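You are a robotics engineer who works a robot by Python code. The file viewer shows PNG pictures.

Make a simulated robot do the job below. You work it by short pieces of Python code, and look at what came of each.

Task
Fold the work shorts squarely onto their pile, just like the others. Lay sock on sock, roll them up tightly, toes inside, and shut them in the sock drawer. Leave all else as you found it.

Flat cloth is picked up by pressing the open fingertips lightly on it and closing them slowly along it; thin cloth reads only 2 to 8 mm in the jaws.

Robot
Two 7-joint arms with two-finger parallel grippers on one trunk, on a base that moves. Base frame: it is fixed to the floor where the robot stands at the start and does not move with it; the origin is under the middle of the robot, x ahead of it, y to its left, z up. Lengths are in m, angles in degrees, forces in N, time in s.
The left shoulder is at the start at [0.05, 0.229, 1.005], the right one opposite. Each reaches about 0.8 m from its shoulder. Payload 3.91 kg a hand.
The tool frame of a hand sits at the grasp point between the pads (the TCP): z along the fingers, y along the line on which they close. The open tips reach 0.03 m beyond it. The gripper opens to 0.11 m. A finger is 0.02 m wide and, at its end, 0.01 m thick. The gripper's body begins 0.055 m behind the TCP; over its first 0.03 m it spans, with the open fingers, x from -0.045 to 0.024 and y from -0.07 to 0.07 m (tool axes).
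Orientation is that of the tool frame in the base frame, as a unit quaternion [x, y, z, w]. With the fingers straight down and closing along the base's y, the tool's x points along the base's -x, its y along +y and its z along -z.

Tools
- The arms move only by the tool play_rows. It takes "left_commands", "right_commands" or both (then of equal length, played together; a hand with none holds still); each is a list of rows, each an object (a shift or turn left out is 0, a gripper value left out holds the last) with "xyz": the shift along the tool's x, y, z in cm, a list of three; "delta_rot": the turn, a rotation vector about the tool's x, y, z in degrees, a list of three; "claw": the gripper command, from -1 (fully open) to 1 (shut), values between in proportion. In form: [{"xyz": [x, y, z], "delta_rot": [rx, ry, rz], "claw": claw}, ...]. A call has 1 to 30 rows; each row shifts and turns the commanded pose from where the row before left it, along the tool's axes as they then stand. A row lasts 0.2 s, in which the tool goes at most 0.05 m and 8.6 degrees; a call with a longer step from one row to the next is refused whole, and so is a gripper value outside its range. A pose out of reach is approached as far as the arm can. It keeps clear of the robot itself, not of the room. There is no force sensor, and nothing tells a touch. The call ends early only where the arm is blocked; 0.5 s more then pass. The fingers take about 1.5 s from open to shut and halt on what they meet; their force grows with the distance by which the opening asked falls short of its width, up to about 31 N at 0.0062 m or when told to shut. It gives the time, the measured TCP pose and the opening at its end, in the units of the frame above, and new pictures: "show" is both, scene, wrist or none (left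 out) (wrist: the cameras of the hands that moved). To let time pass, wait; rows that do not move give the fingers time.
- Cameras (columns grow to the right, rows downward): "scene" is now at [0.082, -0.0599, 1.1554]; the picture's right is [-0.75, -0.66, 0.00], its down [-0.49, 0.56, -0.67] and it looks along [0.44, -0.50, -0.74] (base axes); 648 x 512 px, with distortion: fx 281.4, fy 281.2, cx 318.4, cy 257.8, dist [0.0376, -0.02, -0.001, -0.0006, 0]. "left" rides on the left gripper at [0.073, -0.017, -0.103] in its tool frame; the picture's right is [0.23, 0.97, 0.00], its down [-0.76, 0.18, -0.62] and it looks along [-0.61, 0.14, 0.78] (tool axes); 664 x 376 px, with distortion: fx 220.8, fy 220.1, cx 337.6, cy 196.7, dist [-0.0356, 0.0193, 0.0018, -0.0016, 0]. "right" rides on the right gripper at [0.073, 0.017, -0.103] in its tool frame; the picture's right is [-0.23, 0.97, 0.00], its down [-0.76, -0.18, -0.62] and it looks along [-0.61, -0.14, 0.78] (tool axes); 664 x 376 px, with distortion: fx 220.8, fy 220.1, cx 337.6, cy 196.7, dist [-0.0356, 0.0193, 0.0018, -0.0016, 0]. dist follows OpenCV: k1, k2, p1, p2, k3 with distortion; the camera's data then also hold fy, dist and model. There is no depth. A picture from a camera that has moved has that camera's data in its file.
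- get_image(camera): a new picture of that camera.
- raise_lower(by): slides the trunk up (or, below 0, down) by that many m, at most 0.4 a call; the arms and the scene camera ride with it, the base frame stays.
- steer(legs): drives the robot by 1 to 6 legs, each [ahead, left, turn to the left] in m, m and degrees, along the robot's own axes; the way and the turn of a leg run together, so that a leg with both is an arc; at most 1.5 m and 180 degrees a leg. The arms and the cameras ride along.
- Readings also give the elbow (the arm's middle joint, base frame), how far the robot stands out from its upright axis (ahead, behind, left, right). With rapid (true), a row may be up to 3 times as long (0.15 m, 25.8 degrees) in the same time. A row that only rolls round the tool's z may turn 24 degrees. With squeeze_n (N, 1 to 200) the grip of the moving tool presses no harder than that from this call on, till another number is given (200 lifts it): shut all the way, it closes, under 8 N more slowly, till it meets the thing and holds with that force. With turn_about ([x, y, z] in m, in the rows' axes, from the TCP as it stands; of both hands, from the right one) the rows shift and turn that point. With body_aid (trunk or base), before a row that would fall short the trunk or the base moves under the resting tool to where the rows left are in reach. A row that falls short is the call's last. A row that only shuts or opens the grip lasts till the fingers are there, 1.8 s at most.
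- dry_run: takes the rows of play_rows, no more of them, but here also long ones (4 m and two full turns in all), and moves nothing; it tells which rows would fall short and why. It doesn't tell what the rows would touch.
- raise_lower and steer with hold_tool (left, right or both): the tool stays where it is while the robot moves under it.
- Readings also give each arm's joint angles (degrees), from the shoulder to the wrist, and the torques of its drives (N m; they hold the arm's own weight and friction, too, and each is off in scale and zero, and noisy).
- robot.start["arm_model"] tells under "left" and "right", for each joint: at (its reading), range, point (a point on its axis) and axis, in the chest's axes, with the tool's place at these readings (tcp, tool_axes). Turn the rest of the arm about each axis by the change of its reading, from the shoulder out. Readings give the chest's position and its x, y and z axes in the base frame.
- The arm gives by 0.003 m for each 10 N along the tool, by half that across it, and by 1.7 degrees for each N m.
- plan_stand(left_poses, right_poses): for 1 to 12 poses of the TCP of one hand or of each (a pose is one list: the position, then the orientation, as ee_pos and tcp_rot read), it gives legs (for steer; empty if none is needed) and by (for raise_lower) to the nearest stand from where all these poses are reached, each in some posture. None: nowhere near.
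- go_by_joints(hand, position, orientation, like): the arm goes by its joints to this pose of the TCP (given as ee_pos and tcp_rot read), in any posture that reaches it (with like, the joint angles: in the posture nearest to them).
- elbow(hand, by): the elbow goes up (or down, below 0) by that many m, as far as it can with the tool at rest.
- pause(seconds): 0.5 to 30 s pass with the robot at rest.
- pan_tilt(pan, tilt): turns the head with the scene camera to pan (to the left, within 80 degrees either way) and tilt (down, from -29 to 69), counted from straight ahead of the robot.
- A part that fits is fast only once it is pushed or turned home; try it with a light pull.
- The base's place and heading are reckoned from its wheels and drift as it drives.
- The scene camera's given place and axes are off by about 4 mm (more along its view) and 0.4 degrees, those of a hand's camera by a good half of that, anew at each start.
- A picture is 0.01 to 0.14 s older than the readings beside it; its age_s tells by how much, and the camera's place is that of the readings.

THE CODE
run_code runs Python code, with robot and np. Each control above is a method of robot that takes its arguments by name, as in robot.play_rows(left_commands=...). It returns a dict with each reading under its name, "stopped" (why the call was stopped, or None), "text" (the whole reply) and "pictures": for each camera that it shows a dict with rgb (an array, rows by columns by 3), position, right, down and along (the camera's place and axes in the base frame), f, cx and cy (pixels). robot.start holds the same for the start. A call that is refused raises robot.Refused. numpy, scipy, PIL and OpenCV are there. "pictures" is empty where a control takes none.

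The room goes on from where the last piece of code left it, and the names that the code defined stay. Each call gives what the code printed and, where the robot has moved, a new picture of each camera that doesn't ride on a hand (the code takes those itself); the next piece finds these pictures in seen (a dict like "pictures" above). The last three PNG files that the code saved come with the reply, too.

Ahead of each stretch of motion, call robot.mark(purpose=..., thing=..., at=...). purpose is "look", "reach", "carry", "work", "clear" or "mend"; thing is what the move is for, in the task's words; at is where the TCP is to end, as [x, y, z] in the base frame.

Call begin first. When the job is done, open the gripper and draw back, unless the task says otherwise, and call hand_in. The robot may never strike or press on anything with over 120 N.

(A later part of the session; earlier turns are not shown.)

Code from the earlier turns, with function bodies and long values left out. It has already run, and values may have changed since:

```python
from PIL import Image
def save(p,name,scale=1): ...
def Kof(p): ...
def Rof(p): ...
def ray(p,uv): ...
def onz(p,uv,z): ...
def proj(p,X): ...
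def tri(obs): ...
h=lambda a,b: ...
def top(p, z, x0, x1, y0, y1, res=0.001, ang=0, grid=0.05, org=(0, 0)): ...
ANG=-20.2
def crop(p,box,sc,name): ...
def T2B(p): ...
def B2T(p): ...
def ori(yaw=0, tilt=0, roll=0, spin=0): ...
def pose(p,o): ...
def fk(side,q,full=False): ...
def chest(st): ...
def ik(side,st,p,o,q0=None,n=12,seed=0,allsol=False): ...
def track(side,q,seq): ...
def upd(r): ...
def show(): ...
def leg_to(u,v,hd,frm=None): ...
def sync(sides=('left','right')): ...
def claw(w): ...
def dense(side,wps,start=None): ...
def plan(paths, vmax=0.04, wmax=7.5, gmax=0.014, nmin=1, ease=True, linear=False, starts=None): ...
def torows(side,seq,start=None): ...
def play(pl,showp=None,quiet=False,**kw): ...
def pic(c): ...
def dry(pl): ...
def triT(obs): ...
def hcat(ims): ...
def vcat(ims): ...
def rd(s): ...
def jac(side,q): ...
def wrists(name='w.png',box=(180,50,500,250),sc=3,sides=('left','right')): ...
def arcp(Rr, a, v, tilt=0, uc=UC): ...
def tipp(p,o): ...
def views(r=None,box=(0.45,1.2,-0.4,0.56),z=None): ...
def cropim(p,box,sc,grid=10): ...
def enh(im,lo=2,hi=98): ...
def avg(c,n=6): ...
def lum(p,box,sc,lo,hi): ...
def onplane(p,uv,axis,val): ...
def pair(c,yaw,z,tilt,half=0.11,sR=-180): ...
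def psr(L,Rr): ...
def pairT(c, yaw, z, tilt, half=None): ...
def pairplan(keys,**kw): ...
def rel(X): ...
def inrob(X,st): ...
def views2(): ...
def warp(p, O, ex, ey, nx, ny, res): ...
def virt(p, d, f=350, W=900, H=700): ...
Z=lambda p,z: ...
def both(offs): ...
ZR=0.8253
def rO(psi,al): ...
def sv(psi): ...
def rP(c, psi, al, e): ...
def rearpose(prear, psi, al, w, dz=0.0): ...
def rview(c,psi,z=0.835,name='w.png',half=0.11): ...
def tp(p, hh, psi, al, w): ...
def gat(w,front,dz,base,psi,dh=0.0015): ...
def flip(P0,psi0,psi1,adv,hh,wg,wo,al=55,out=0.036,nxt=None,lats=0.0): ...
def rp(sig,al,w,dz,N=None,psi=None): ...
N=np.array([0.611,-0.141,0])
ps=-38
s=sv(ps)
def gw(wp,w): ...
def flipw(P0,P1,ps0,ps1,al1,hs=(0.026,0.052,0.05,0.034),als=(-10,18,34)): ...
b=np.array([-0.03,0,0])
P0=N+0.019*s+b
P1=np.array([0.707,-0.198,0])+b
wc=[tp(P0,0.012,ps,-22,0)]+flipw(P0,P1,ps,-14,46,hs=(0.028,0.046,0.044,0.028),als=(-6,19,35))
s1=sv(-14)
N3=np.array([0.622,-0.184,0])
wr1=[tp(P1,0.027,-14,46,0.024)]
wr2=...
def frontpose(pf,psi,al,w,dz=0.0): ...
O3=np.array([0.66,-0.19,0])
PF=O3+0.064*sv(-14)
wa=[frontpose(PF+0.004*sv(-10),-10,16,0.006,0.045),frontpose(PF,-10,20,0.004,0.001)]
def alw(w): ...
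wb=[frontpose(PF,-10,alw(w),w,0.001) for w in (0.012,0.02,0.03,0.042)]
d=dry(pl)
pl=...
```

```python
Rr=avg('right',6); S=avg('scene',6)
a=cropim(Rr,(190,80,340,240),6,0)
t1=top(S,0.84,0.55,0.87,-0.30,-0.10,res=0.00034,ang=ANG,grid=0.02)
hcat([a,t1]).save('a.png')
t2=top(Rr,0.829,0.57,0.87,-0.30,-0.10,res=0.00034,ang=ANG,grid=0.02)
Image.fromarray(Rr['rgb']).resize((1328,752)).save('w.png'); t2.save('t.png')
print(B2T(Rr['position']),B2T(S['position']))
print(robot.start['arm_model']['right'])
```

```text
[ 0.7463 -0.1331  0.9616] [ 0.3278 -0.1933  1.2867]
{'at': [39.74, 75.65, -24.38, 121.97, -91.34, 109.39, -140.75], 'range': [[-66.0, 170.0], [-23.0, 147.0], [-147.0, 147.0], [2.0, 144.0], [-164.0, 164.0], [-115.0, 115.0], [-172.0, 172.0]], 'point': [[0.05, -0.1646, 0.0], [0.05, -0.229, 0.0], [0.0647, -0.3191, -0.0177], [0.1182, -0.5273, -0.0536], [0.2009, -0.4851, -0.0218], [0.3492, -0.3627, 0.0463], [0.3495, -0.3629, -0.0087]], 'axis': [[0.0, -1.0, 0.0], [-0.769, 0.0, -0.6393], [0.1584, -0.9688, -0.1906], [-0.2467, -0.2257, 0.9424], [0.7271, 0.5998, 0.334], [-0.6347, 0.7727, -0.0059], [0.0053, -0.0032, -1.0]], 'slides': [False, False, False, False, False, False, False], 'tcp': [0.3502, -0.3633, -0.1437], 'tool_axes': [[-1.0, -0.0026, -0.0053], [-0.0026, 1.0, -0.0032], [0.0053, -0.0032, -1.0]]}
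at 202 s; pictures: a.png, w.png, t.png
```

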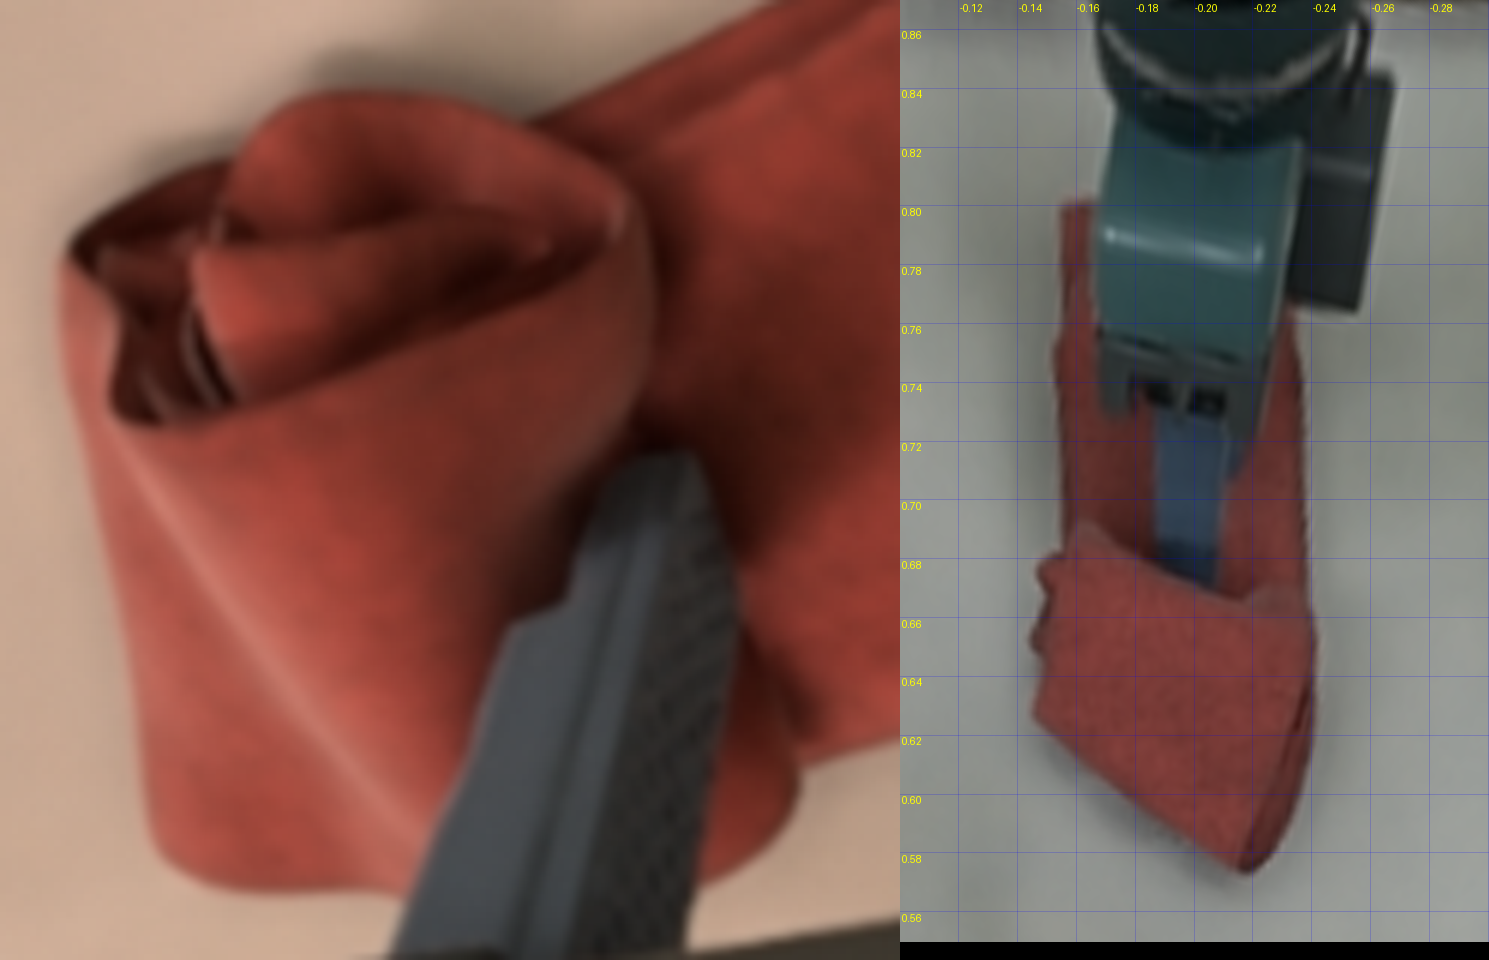

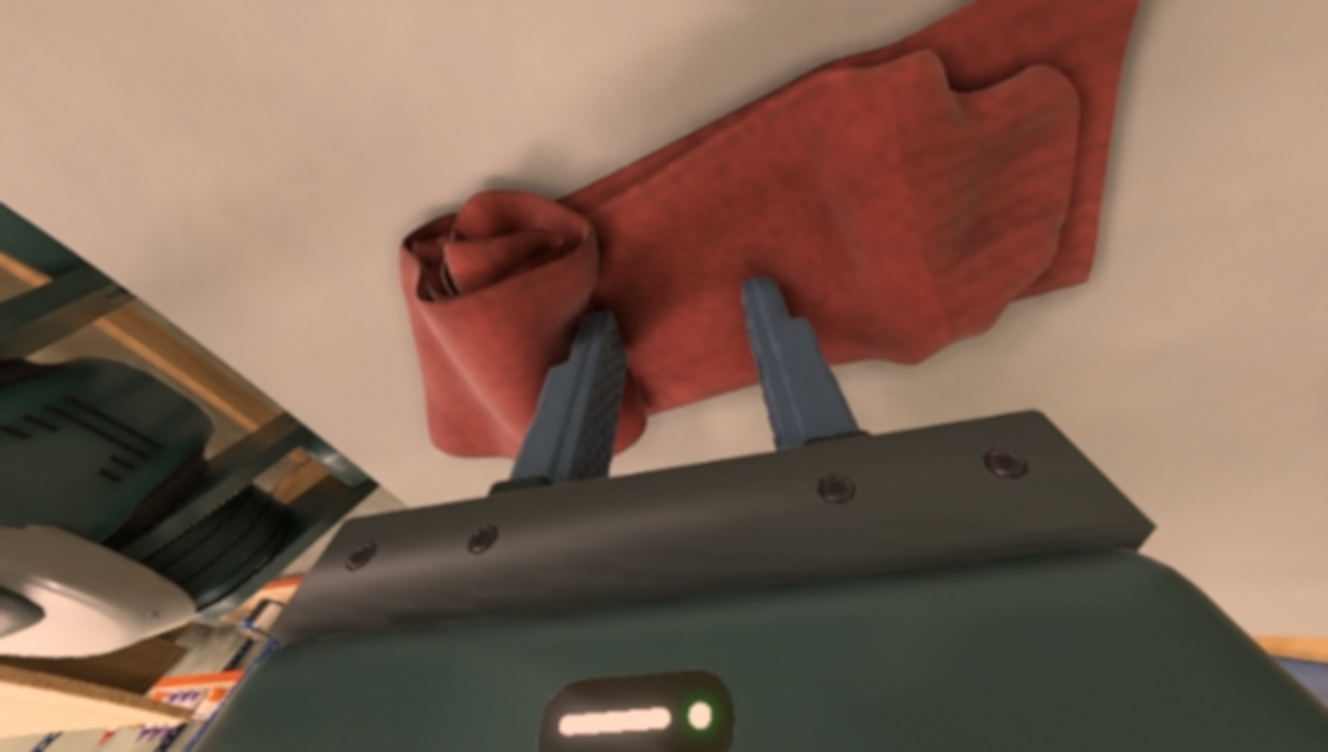

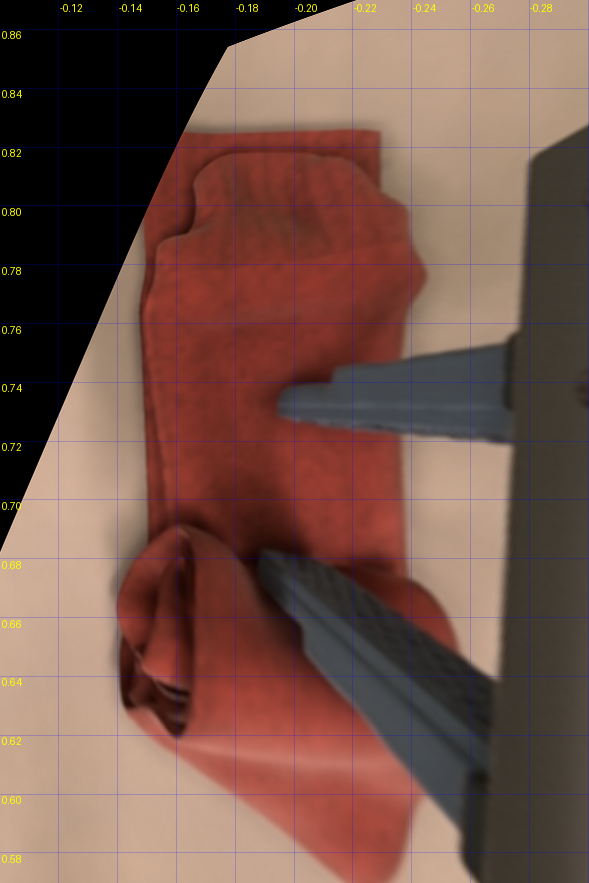

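```python
wb=[frontpose(PF,-10,alw(w),w,0.001) for w in (0.05,0.058)]
robot.mark(purpose='work',thing='socks',at=list(T2B(wb[-1][0])))
play(plan({'right':wb},gmax=0.006,ease=False))
Rr=avg('right',4); S=avg('scene',4); R_push=Rr; S_push=S
a=cropim(Rr,(180,80,330,240),6,0)
t1=top(S,0.84,0.55,0.87,-0.30,-0.10,res=0.00034,ang=ANG,grid=0.02)
hcat([a,t1]).save('a.png')
```

```text
clock 202.7 stopped None stand [ 0.22   -0.1714] 3.0 chest z 1.1349
left [0.5995 0.1714 0.969 ] z [ 0.   -0.01 -1.  ] y [-0.    1.   -0.01] w 0.0506 q [87.5, 72.0, -82.5, 115.4, 91.7, -94.6, 40.7] el [0.36 0.35 1.13]
right [ 0.6965 -0.1994  0.8607] z [-0.08  0.02 -1.  ] y [ 0.98 -0.17 -0.08] w 0.0585 q [91.3, 18.0, -107.6, 84.1, -82.2, 74.0, -13.0] el [ 0.59 -0.46  1.14]
right off mm [0.3 1.5 1.4] deg 0.3 tq [13.11, 1.03, 4.18, 0.46, 0.32, 0.07, 0.23]
at 203 s; pictures: scene, a.png
```

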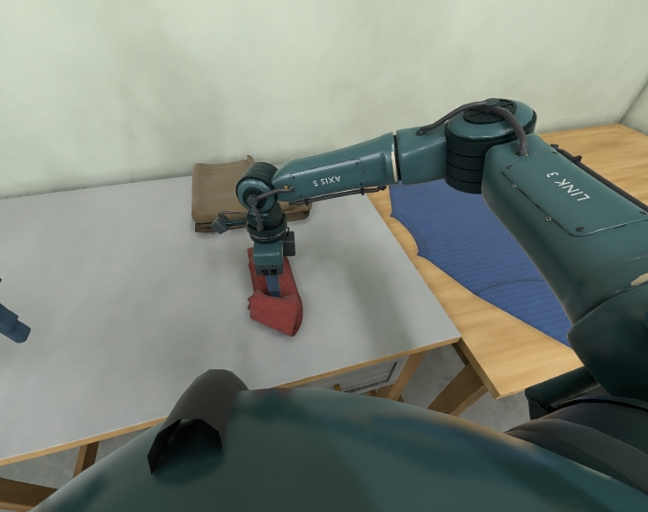

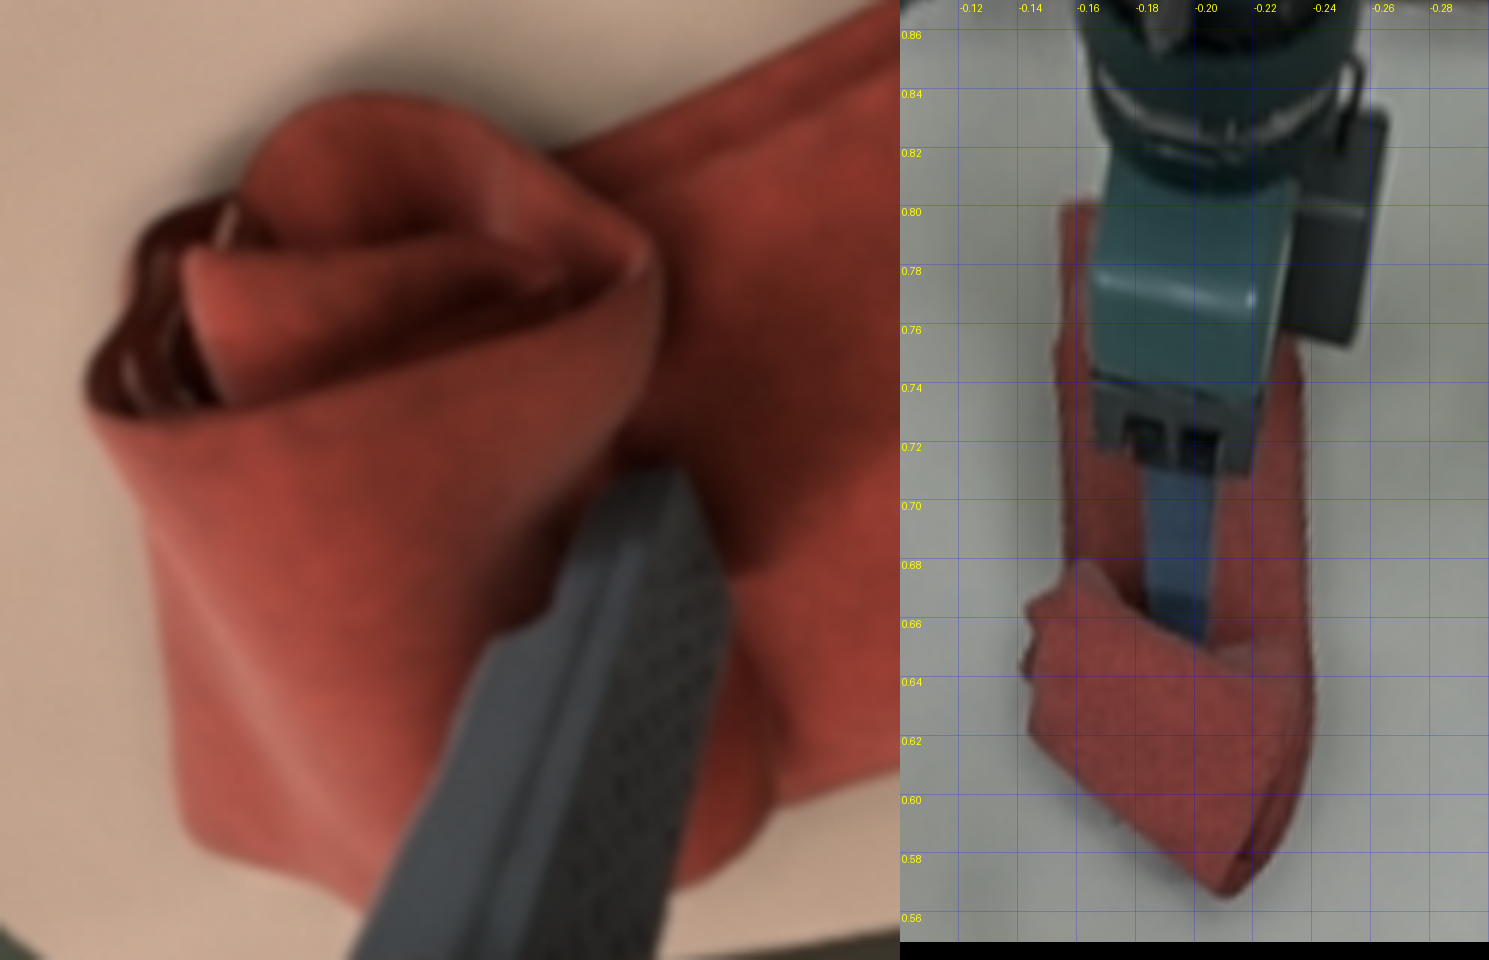

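```python
N3=np.array([0.593,-0.178,0]); s=sv(-22)
wa=[frontpose(PF+0.002*sv(-10),-10,4,0.053,0.016),tp([0.685,-0.197,0],0.055,-12,0,0.056),tp(N3+0.02*s,0.068,-22,-15,0.058)]
pl=plan({'right':wa},vmax=0.03); d=dry(pl); print(d[:300])
if 'every row' in d:
    robot.mark(purpose='reach',thing='socks',at=list(T2B(wa[-1][0])))
    play(pl)
    Rr=avg('right',4); S=avg('scene',4); R_h3=Rr
    a=cropim(Rr,(270,30,470,230),5,0)
    t1=top(Rr,0.84,0.54,0.86,-0.30,-0.10,res=0.00034,ang=ANG,grid=0.02)
    hcat([a,t1]).save('a.png')
    top(S,0.84,0.54,0.86,-0.30,-0.10,res=0.00034,ang=ANG,grid=0.02).save('t.png')
    print(B2T(Rr['position']))
```

```text
every row is in reach
clock 204.3 stopped None stand [ 0.22   -0.1714] 3.0 chest z 1.1316
left [0.5997 0.1714 0.969 ] z [ 0.   -0.01 -1.  ] y [-0.    1.   -0.01] w 0.0506 q [87.9, 72.0, -82.3, 115.3, 92.1, -95.1, 40.7] el [0.36 0.35 1.13]
right [ 0.6036 -0.1822  0.9216] z [ 0.24 -0.1  -0.97] y [ 0.9  -0.36  0.26] w 0.0574 q [105.8, 14.6, -110.1, 114.4, -95.3, 77.7, 34.1] el [ 0.58 -0.44  1.21]
right off mm [-0.7  0.4 -0.7] deg 0.3 tq [11.88, 1.25, 5.58, -1.03, -0.11, 0.17, 0.14]
[ 0.6232 -0.1099  1.0257]
at 204 s; pictures: scene, a.png, t.png
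```

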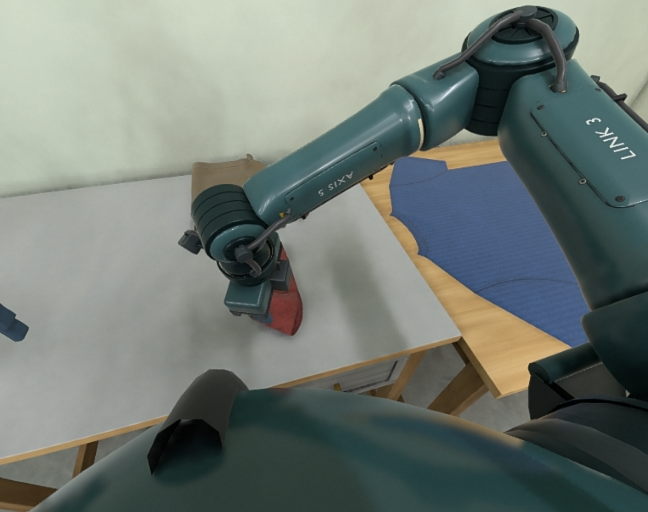

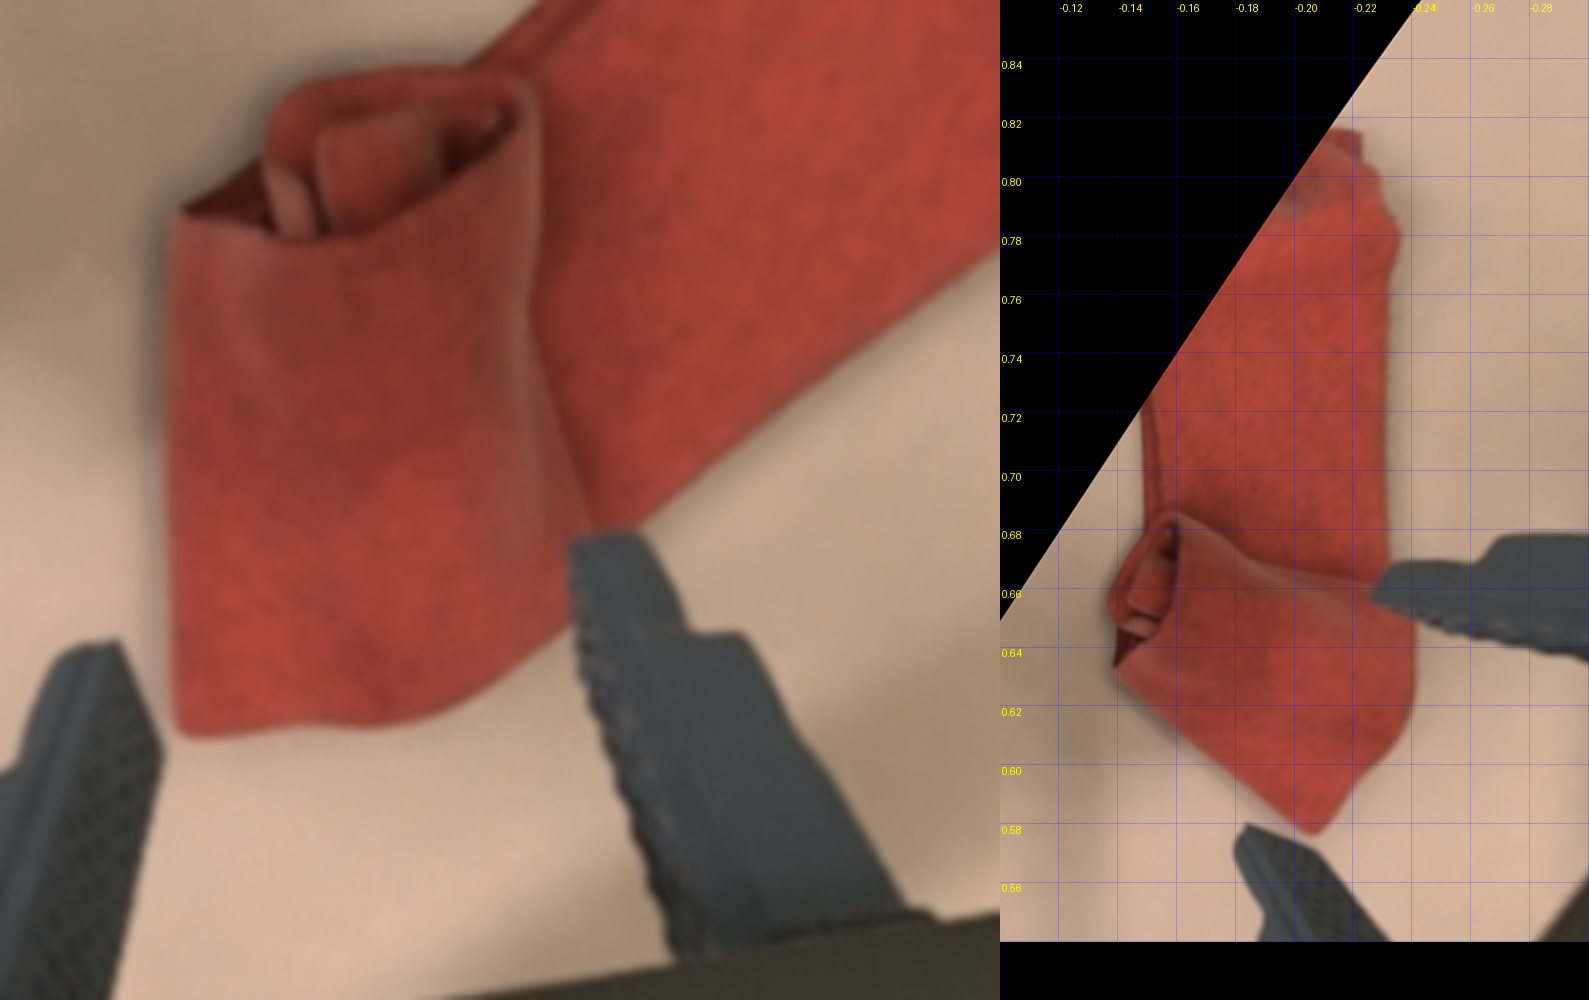

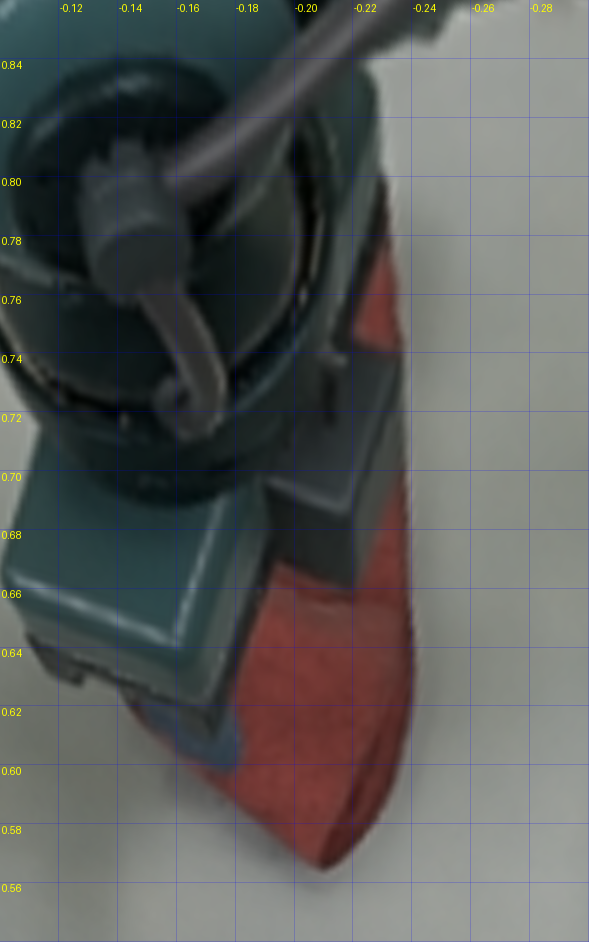

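```python
N=np.array([0.592,-0.179,0]); ps=-24; s=sv(ps)
wa=[rearpose(N-0.016*s,ps,-16,0.054,0.026),rearpose(N-0.013*s,ps,-16,0.054,-0.002)]
wb=[gw(rearpose(N+0.017*s,ps,-28,0.012,-0.002),0.0)]
pl=plan({'right':wa+wb}); d=dry(pl); print(d[:300])
if 'every row' in d:
    robot.mark(purpose='reach',thing='socks',at=list(T2B(wa[-1][0])))
    play(plan({'right':wa},vmax=0.03))
    robot.mark(purpose='work',thing='socks',at=list(T2B(wb[0][0])))
    pl=plan({'right':wb},gmax=0.007,ease=False); pl['right']+= [pl['right'][-1]]*2
    play(pl)
    Rr=avg('right',4); S=avg('scene',4)
    a=cropim(Rr,(230,40,430,240),5,0)
    t1=top(Rr,0.84,0.54,0.86,-0.30,-0.10,res=0.00034,ang=ANG,grid=0.02)
    hcat([a,t1]).save('a.png')
    top(S,0.84,0.54,0.86,-0.30,-0.10,res=0.00034,ang=ANG,grid=0.02).save('t.png')
```

```text
every row is in reach
clock 205.4 stopped None stand [ 0.22   -0.1714] 3.0 chest z 1.1317
left [0.5995 0.1714 0.969 ] z [ 0.   -0.01 -1.  ] y [-0.    1.   -0.01] w 0.0506 q [87.8, 72.0, -82.3, 115.3, 92.1, -95.1, 40.7] el [0.36 0.35 1.13]
right [ 0.5957 -0.1807  0.8623] z [ 0.26 -0.11 -0.96] y [ 0.88 -0.39  0.28] w 0.0545 q [99.4, 11.3, -115.6, 113.4, -104.0, 74.9, 41.5] el [ 0.59 -0.43  1.17]
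right off mm [-0.5  0.2  0.5] deg 0.2 tq [11.87, 1.46, 4.66, 0.08, -0.15, 0.21, 0.24]
clock 207.6 stopped None stand [ 0.22   -0.1714] 3.0 chest z 1.1329
left [0.5993 0.1713 0.9689] z [ 0.   -0.01 -1.  ] y [-0.    1.   -0.01] w 0.0506 q [87.7, 72.0, -82.4, 115.4, 91.9, -94.9, 40.7] el [0.36 0.35 1.13]
right [ 0.5977 -0.1812  0.8575] z [ 0.43 -0.19 -0.88] y [ 0.81 -0.36  0.47] w 0.0059 q [100.7, 4.4, -120.3, 114.8, -112.1, 80.3, 51.9] el [ 0.59 -0.39  1.18]
right off mm [-1.8  1.2  1.1] deg 0.3 tq [10.87, 1.57, 3.6, -0.5, -0.31, 0.18, 0.19]
at 208 s; pictures: scene, a.png, t.png
```

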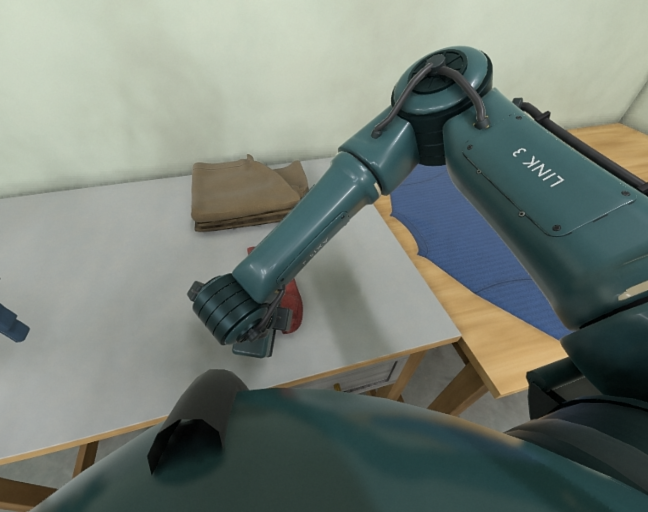

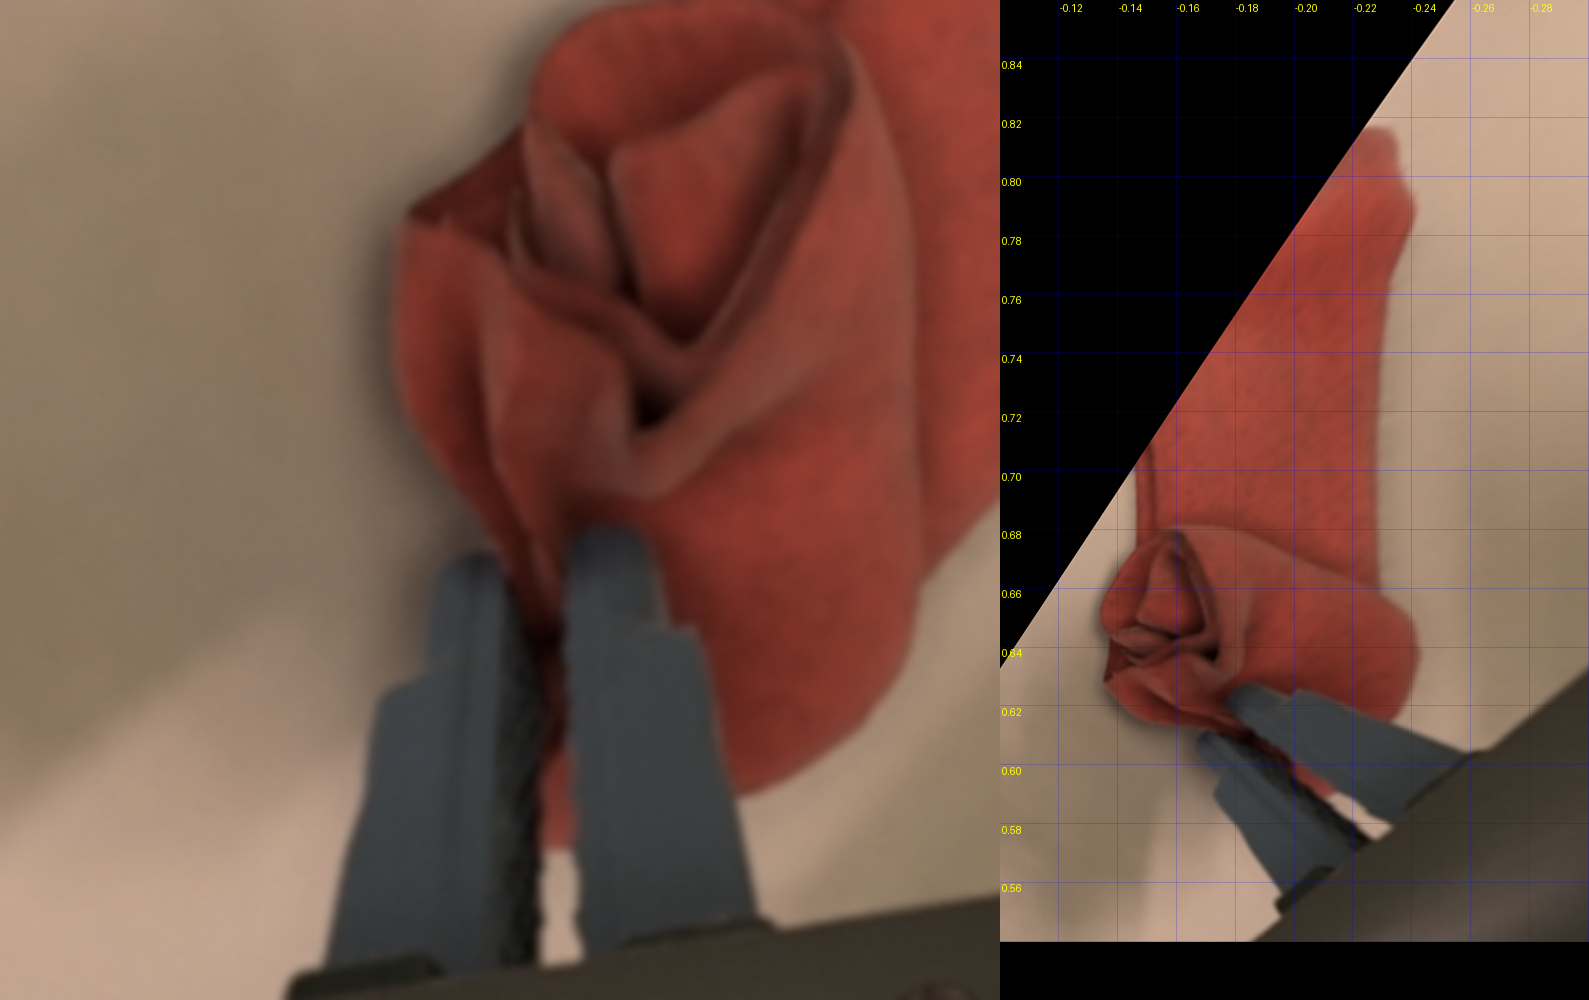

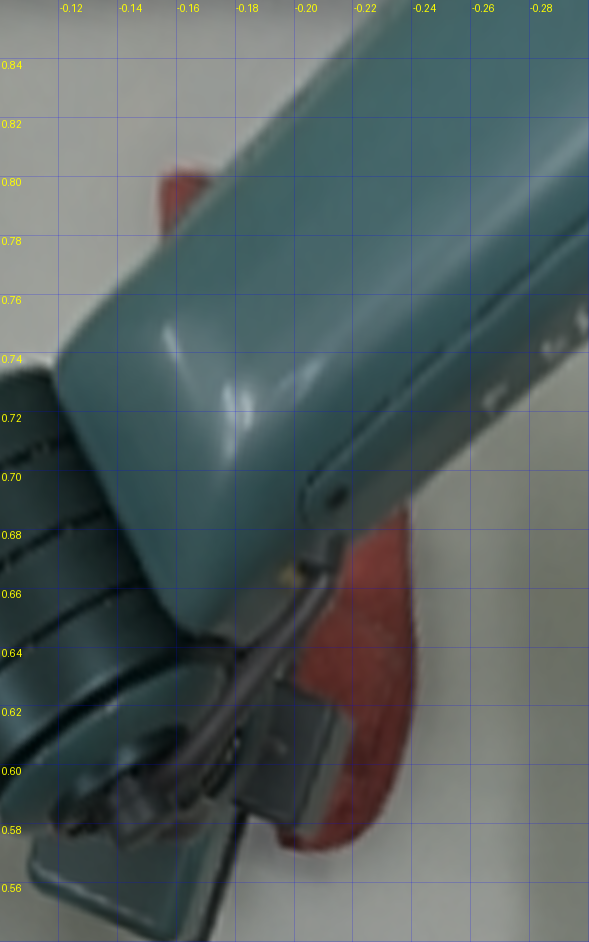

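```python
P00=np.array([0.611,-0.187,0])
for back,ale in ((0.035,46),(0.042,46),(0.042,42),(0.05,42)):
    b=np.array([-back,0,0]); P0=P00+b; P1=P0+0.104*sv(-6)
    wc=[tp(P0,0.014,ps,-22,0)]+flipw(P0,P1,ps,2,ale,hs=(0.032,0.05,0.044,0.026),als=(-6,19,34))
    pl=plan({'right':wc+[tp(P1+0.02*sv(2),0.036,2,ale,0.025)]}); d=dry(pl); print(back,ale,d[:200])
    if 'every row' in d: break
if 'every row' in d:
    robot.mark(purpose='work',thing='socks',at=list(T2B(wc[-1][0])))
    play(plan({'right':wc},vmax=0.025,wmax=7))
    Rr=avg('right',4); S=avg('scene',4)
    a=cropim(Rr,(230,40,430,240),5,0)
    t1=top(S,0.84,0.52,0.84,-0.30,-0.10,res=0.00034,ang=ANG,grid=0.02)
    hcat([a,t1]).save('a.png')
```

```text
0.035 46 right hand would fall short: row 12, 13 (row 12: joint 3, 6 at its end (1 is at the shoulder); short by 0.011 m and 0.0 degrees; no clear posture reaches the last pose from here; it does with the base
0.042 46 right hand would fall short: row 13 (row 13: joint 3, 6 at its end (1 is at the shoulder); short by 0.009 m and 0.0 degrees; no clear posture reaches the last pose from here; it does with the base 0.1
0.042 42 every row is in reach
clock 210.6 stopped None stand [ 0.22   -0.1714] 3.0 chest z 1.1329
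left [0.5995 0.1713 0.969 ] z [ 0.   -0.01 -1.  ] y [-0.    1.   -0.01] w 0.0506 q [87.7, 72.0, -82.4, 115.4, 91.9, -94.9, 40.7] el [0.36 0.35 1.13]
right [ 0.6913 -0.1957  0.8734] z [-0.67 -0.03 -0.74] y [ 0.74  0.02 -0.67] w 0.004 q [82.0, 0.9, -102.2, 39.5, -59.0, 108.8, -49.0] el [ 0.59 -0.37  1.09]
right off mm [-1.2  1.4 -0.2] deg 0.4 tq [16.03, 0.96, 3.23, -0.08, 0.39, 0.28, 0.15]
at 211 s; pictures: scene, a.png
```

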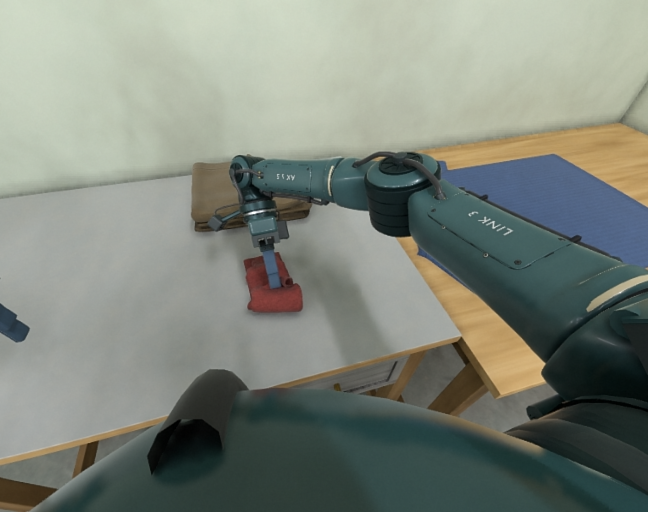

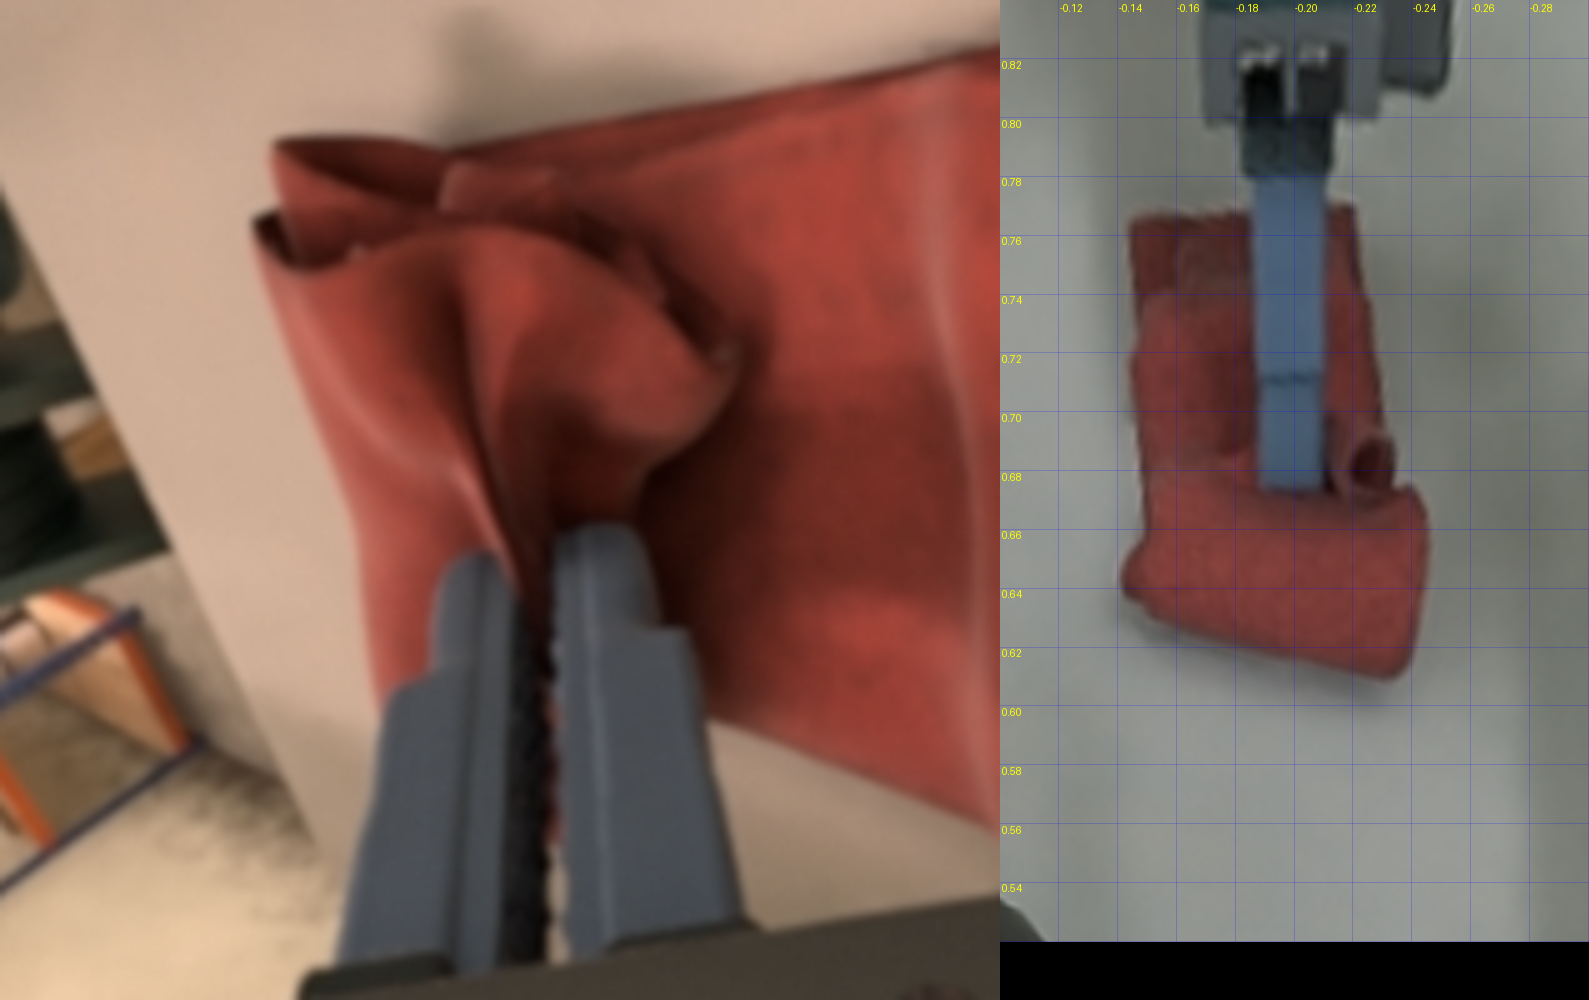

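```python
s1=sv(2); P2=P1+0.007*s1
w0=[tp(P2,0.016,2,42,0)]
w1=[tp(P2-0.002*s1,0.0225,2,42,0.018)]
N4=np.array([0.625,-0.193,0])
w2=[tp(P2+0.014*s1,0.038,2,41,0.02),tp(P2+0.014*s1,0.07,0,28,0.03),tp(P2-0.02*s1,0.085,-3,5,0.05),tp(N4+0.018*s1,0.075,-6,-16,0.062)]
pl=plan({'right':w0+w1+w2}); d=dry(pl); print(d[:300])
if 'every row' in d:
    robot.mark(purpose='work',thing='socks',at=list(T2B(w0[0][0])))
    play(plan({'right':w0},vmax=0.008,ease=False),quiet=True)
    robot.mark(purpose='clear',thing='socks',at=list(T2B(w2[1][0])))
    pl=plan({'right':w1},gmax=0.007,ease=False); pl['right']+=[pl['right'][-1]]; play(pl,quiet=True)
    Sa=avg('scene',3)
    robot.mark(purpose='reach',thing='socks',at=list(T2B(w2[-1][0])))
    play(plan({'right':w2},vmax=0.03))
    Rr=avg('right',4); S=avg('scene',4)
    a=cropim(Rr,(270,30,470,230),5,0)
    t1=top(Rr,0.84,0.54,0.86,-0.30,-0.10,res=0.00034,ang=ANG,grid=0.02)
    hcat([a,t1]).save('a.png')
    hcat([top(p,0.84,0.54,0.86,-0.30,-0.10,res=0.00034,ang=ANG,grid=0.02) for p in (Sa,S)]).save('t.png')
    print(B2T(Rr['position']))
```

```text
every row is in reach
clock 215.5 stopped None stand [ 0.22   -0.1714] 3.0 chest z 1.1327
left [0.5996 0.1714 0.9689] z [ 0.   -0.01 -1.  ] y [-0.    1.   -0.01] w 0.0506 q [87.7, 72.0, -82.3, 115.4, 92.0, -95.0, 40.7] el [0.36 0.35 1.13]
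right [ 0.6339 -0.191   0.9283] z [ 0.28 -0.04 -0.96] y [ 0.95 -0.1   0.28] w 0.0619 q [106.3, 18.9, -110.8, 113.2, -98.0, 73.8, 14.1] el [ 0.58 -0.47  1.21]
right off mm [-0.8  0.6 -0.8] deg 0.5 tq [12.49, 1.11, 5.57, -0.64, -0.33, 0.07, 0.23]
[ 0.6312 -0.1158  1.0317]
at 215 s; pictures: scene, a.png, t.png
```

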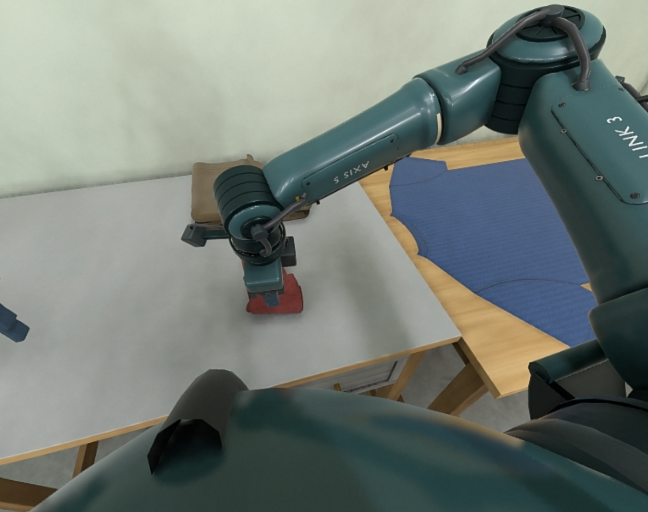

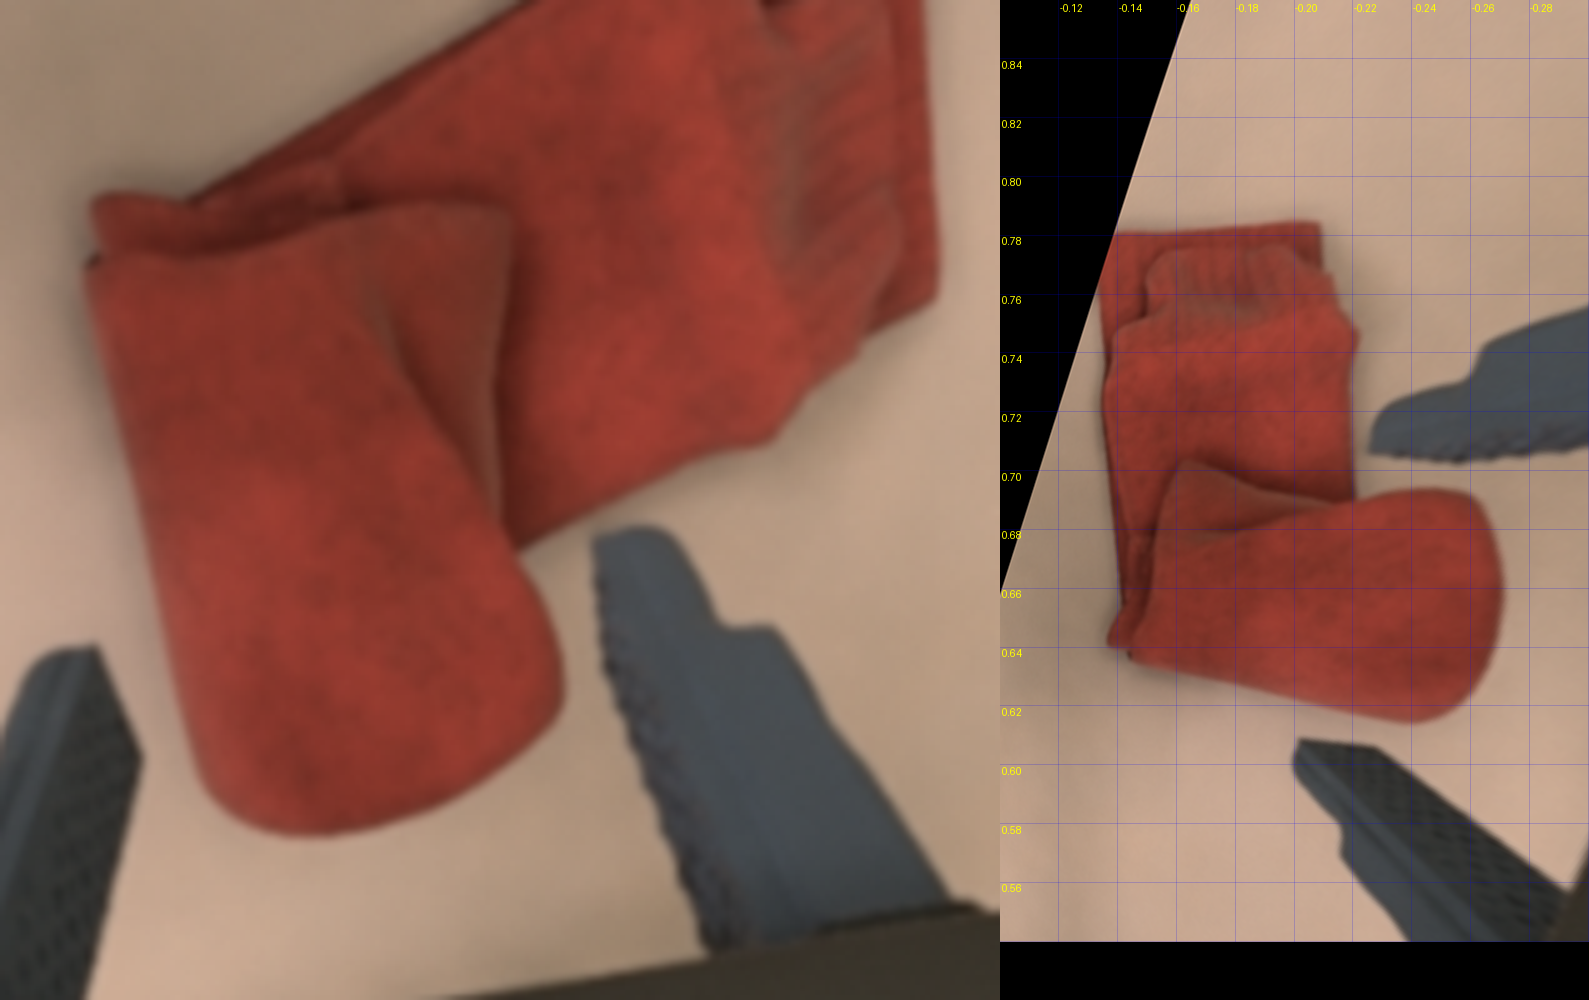

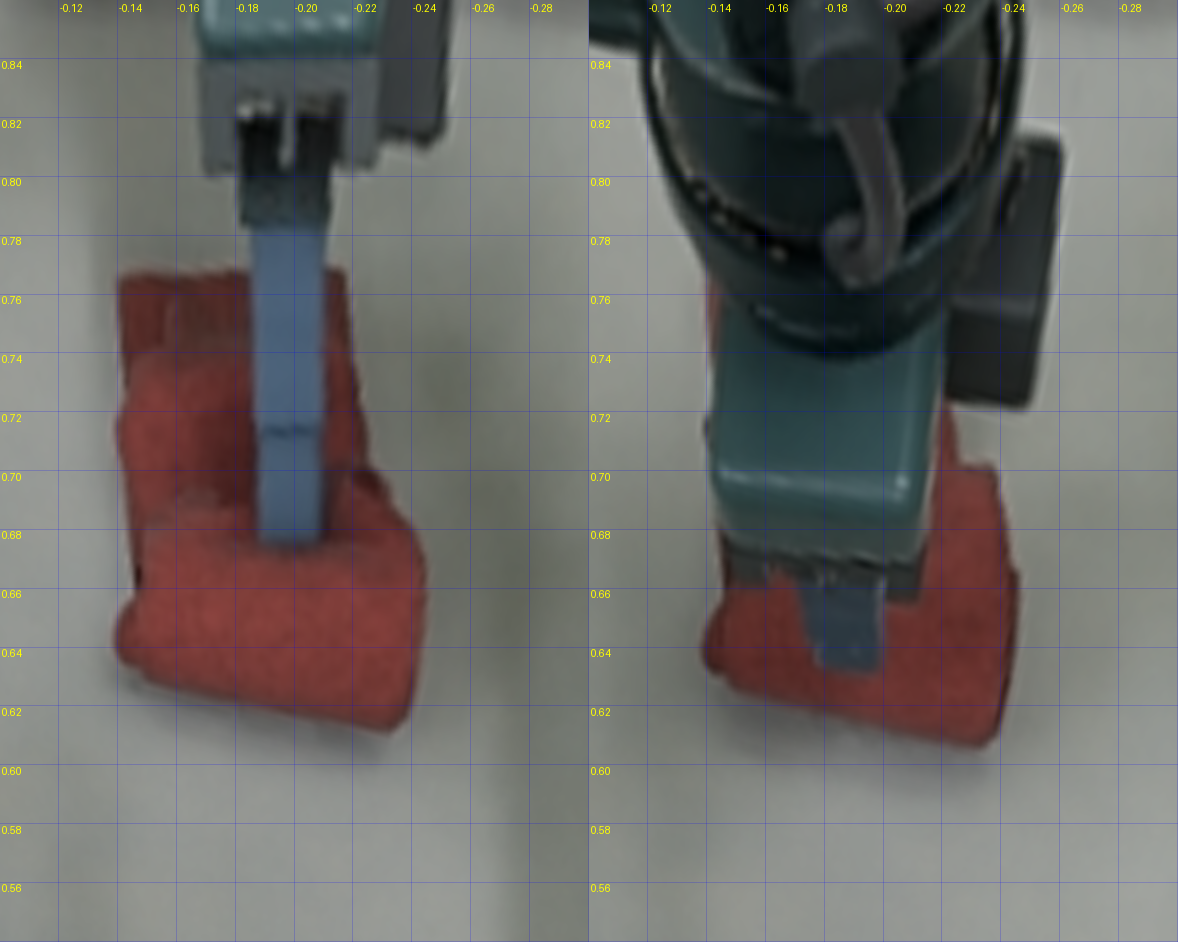

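```python
N=np.array([0.615,-0.196,0]); ps=-8; s=sv(ps)
wa=[rearpose(N-0.016*s,ps,-16,0.058,0.032),rearpose(N-0.013*s,ps,-16,0.058,-0.002)]
wb=[gw(rearpose(N+0.019*s,ps,-28,0.012,-0.002),0.0)]
pl=plan({'right':wa+wb}); d=dry(pl); print(d[:300])
if 'every row' in d:
    robot.mark(purpose='reach',thing='socks',at=list(T2B(wa[-1][0])))
    play(plan({'right':wa},vmax=0.03))
    robot.mark(purpose='work',thing='socks',at=list(T2B(wb[0][0])))
    pl=plan({'right':wb},gmax=0.007,ease=False); pl['right']+= [pl['right'][-1]]*2
    play(pl)
    Rr=avg('right',4); S=avg('scene',4)
    a=cropim(Rr,(230,40,430,240),5,0)
    t1=top(Rr,0.84,0.54,0.86,-0.30,-0.10,res=0.00034,ang=ANG,grid=0.02)
    hcat([a,t1]).save('a.png')
```

```text
every row is in reach
clock 216.7 stopped None stand [ 0.22   -0.1714] 3.0 chest z 1.1325
left [0.5995 0.1714 0.9688] z [ 0.   -0.01 -1.  ] y [-0.    1.   -0.01] w 0.0506 q [87.7, 72.0, -82.3, 115.3, 92.0, -95.0, 40.7] el [0.36 0.35 1.13]
right [ 0.6216 -0.1962  0.8629] z [ 0.28 -0.04 -0.96] y [ 0.95 -0.13  0.28] w 0.0581 q [100.1, 16.9, -117.1, 113.7, -107.3, 69.6, 22.2] el [ 0.58 -0.46  1.18]
right off mm [0.  0.7 0.6] deg 0.3 tq [11.62, 0.52, 4.1, 0.39, -0.02, -0.02, 0.2]
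clock 219.1 stopped None stand [ 0.22   -0.1714] 3.0 chest z 1.1322
left [0.5988 0.1716 0.9693] z [ 0.   -0.01 -1.  ] y [-0.    1.   -0.01] w 0.0506 q [87.7, 72.0, -82.3, 115.3, 92.0, -95.0, 40.7] el [0.36 0.35 1.13]
right [ 0.6245 -0.196   0.861 ] z [ 0.48 -0.07 -0.88] y [ 0.87 -0.12  0.48] w 0.0137 q [100.2, 13.2, -120.7, 117.9, -121.4, 74.8, 34.4] el [ 0.59 -0.44  1.18]
right off mm [-0.6  1.4  4.6] deg 0.8 tq [6.74, 0.8, 1.95, 0.09, 0.61, -1.03, 0.16]
at 219 s; pictures: scene, a.png
```

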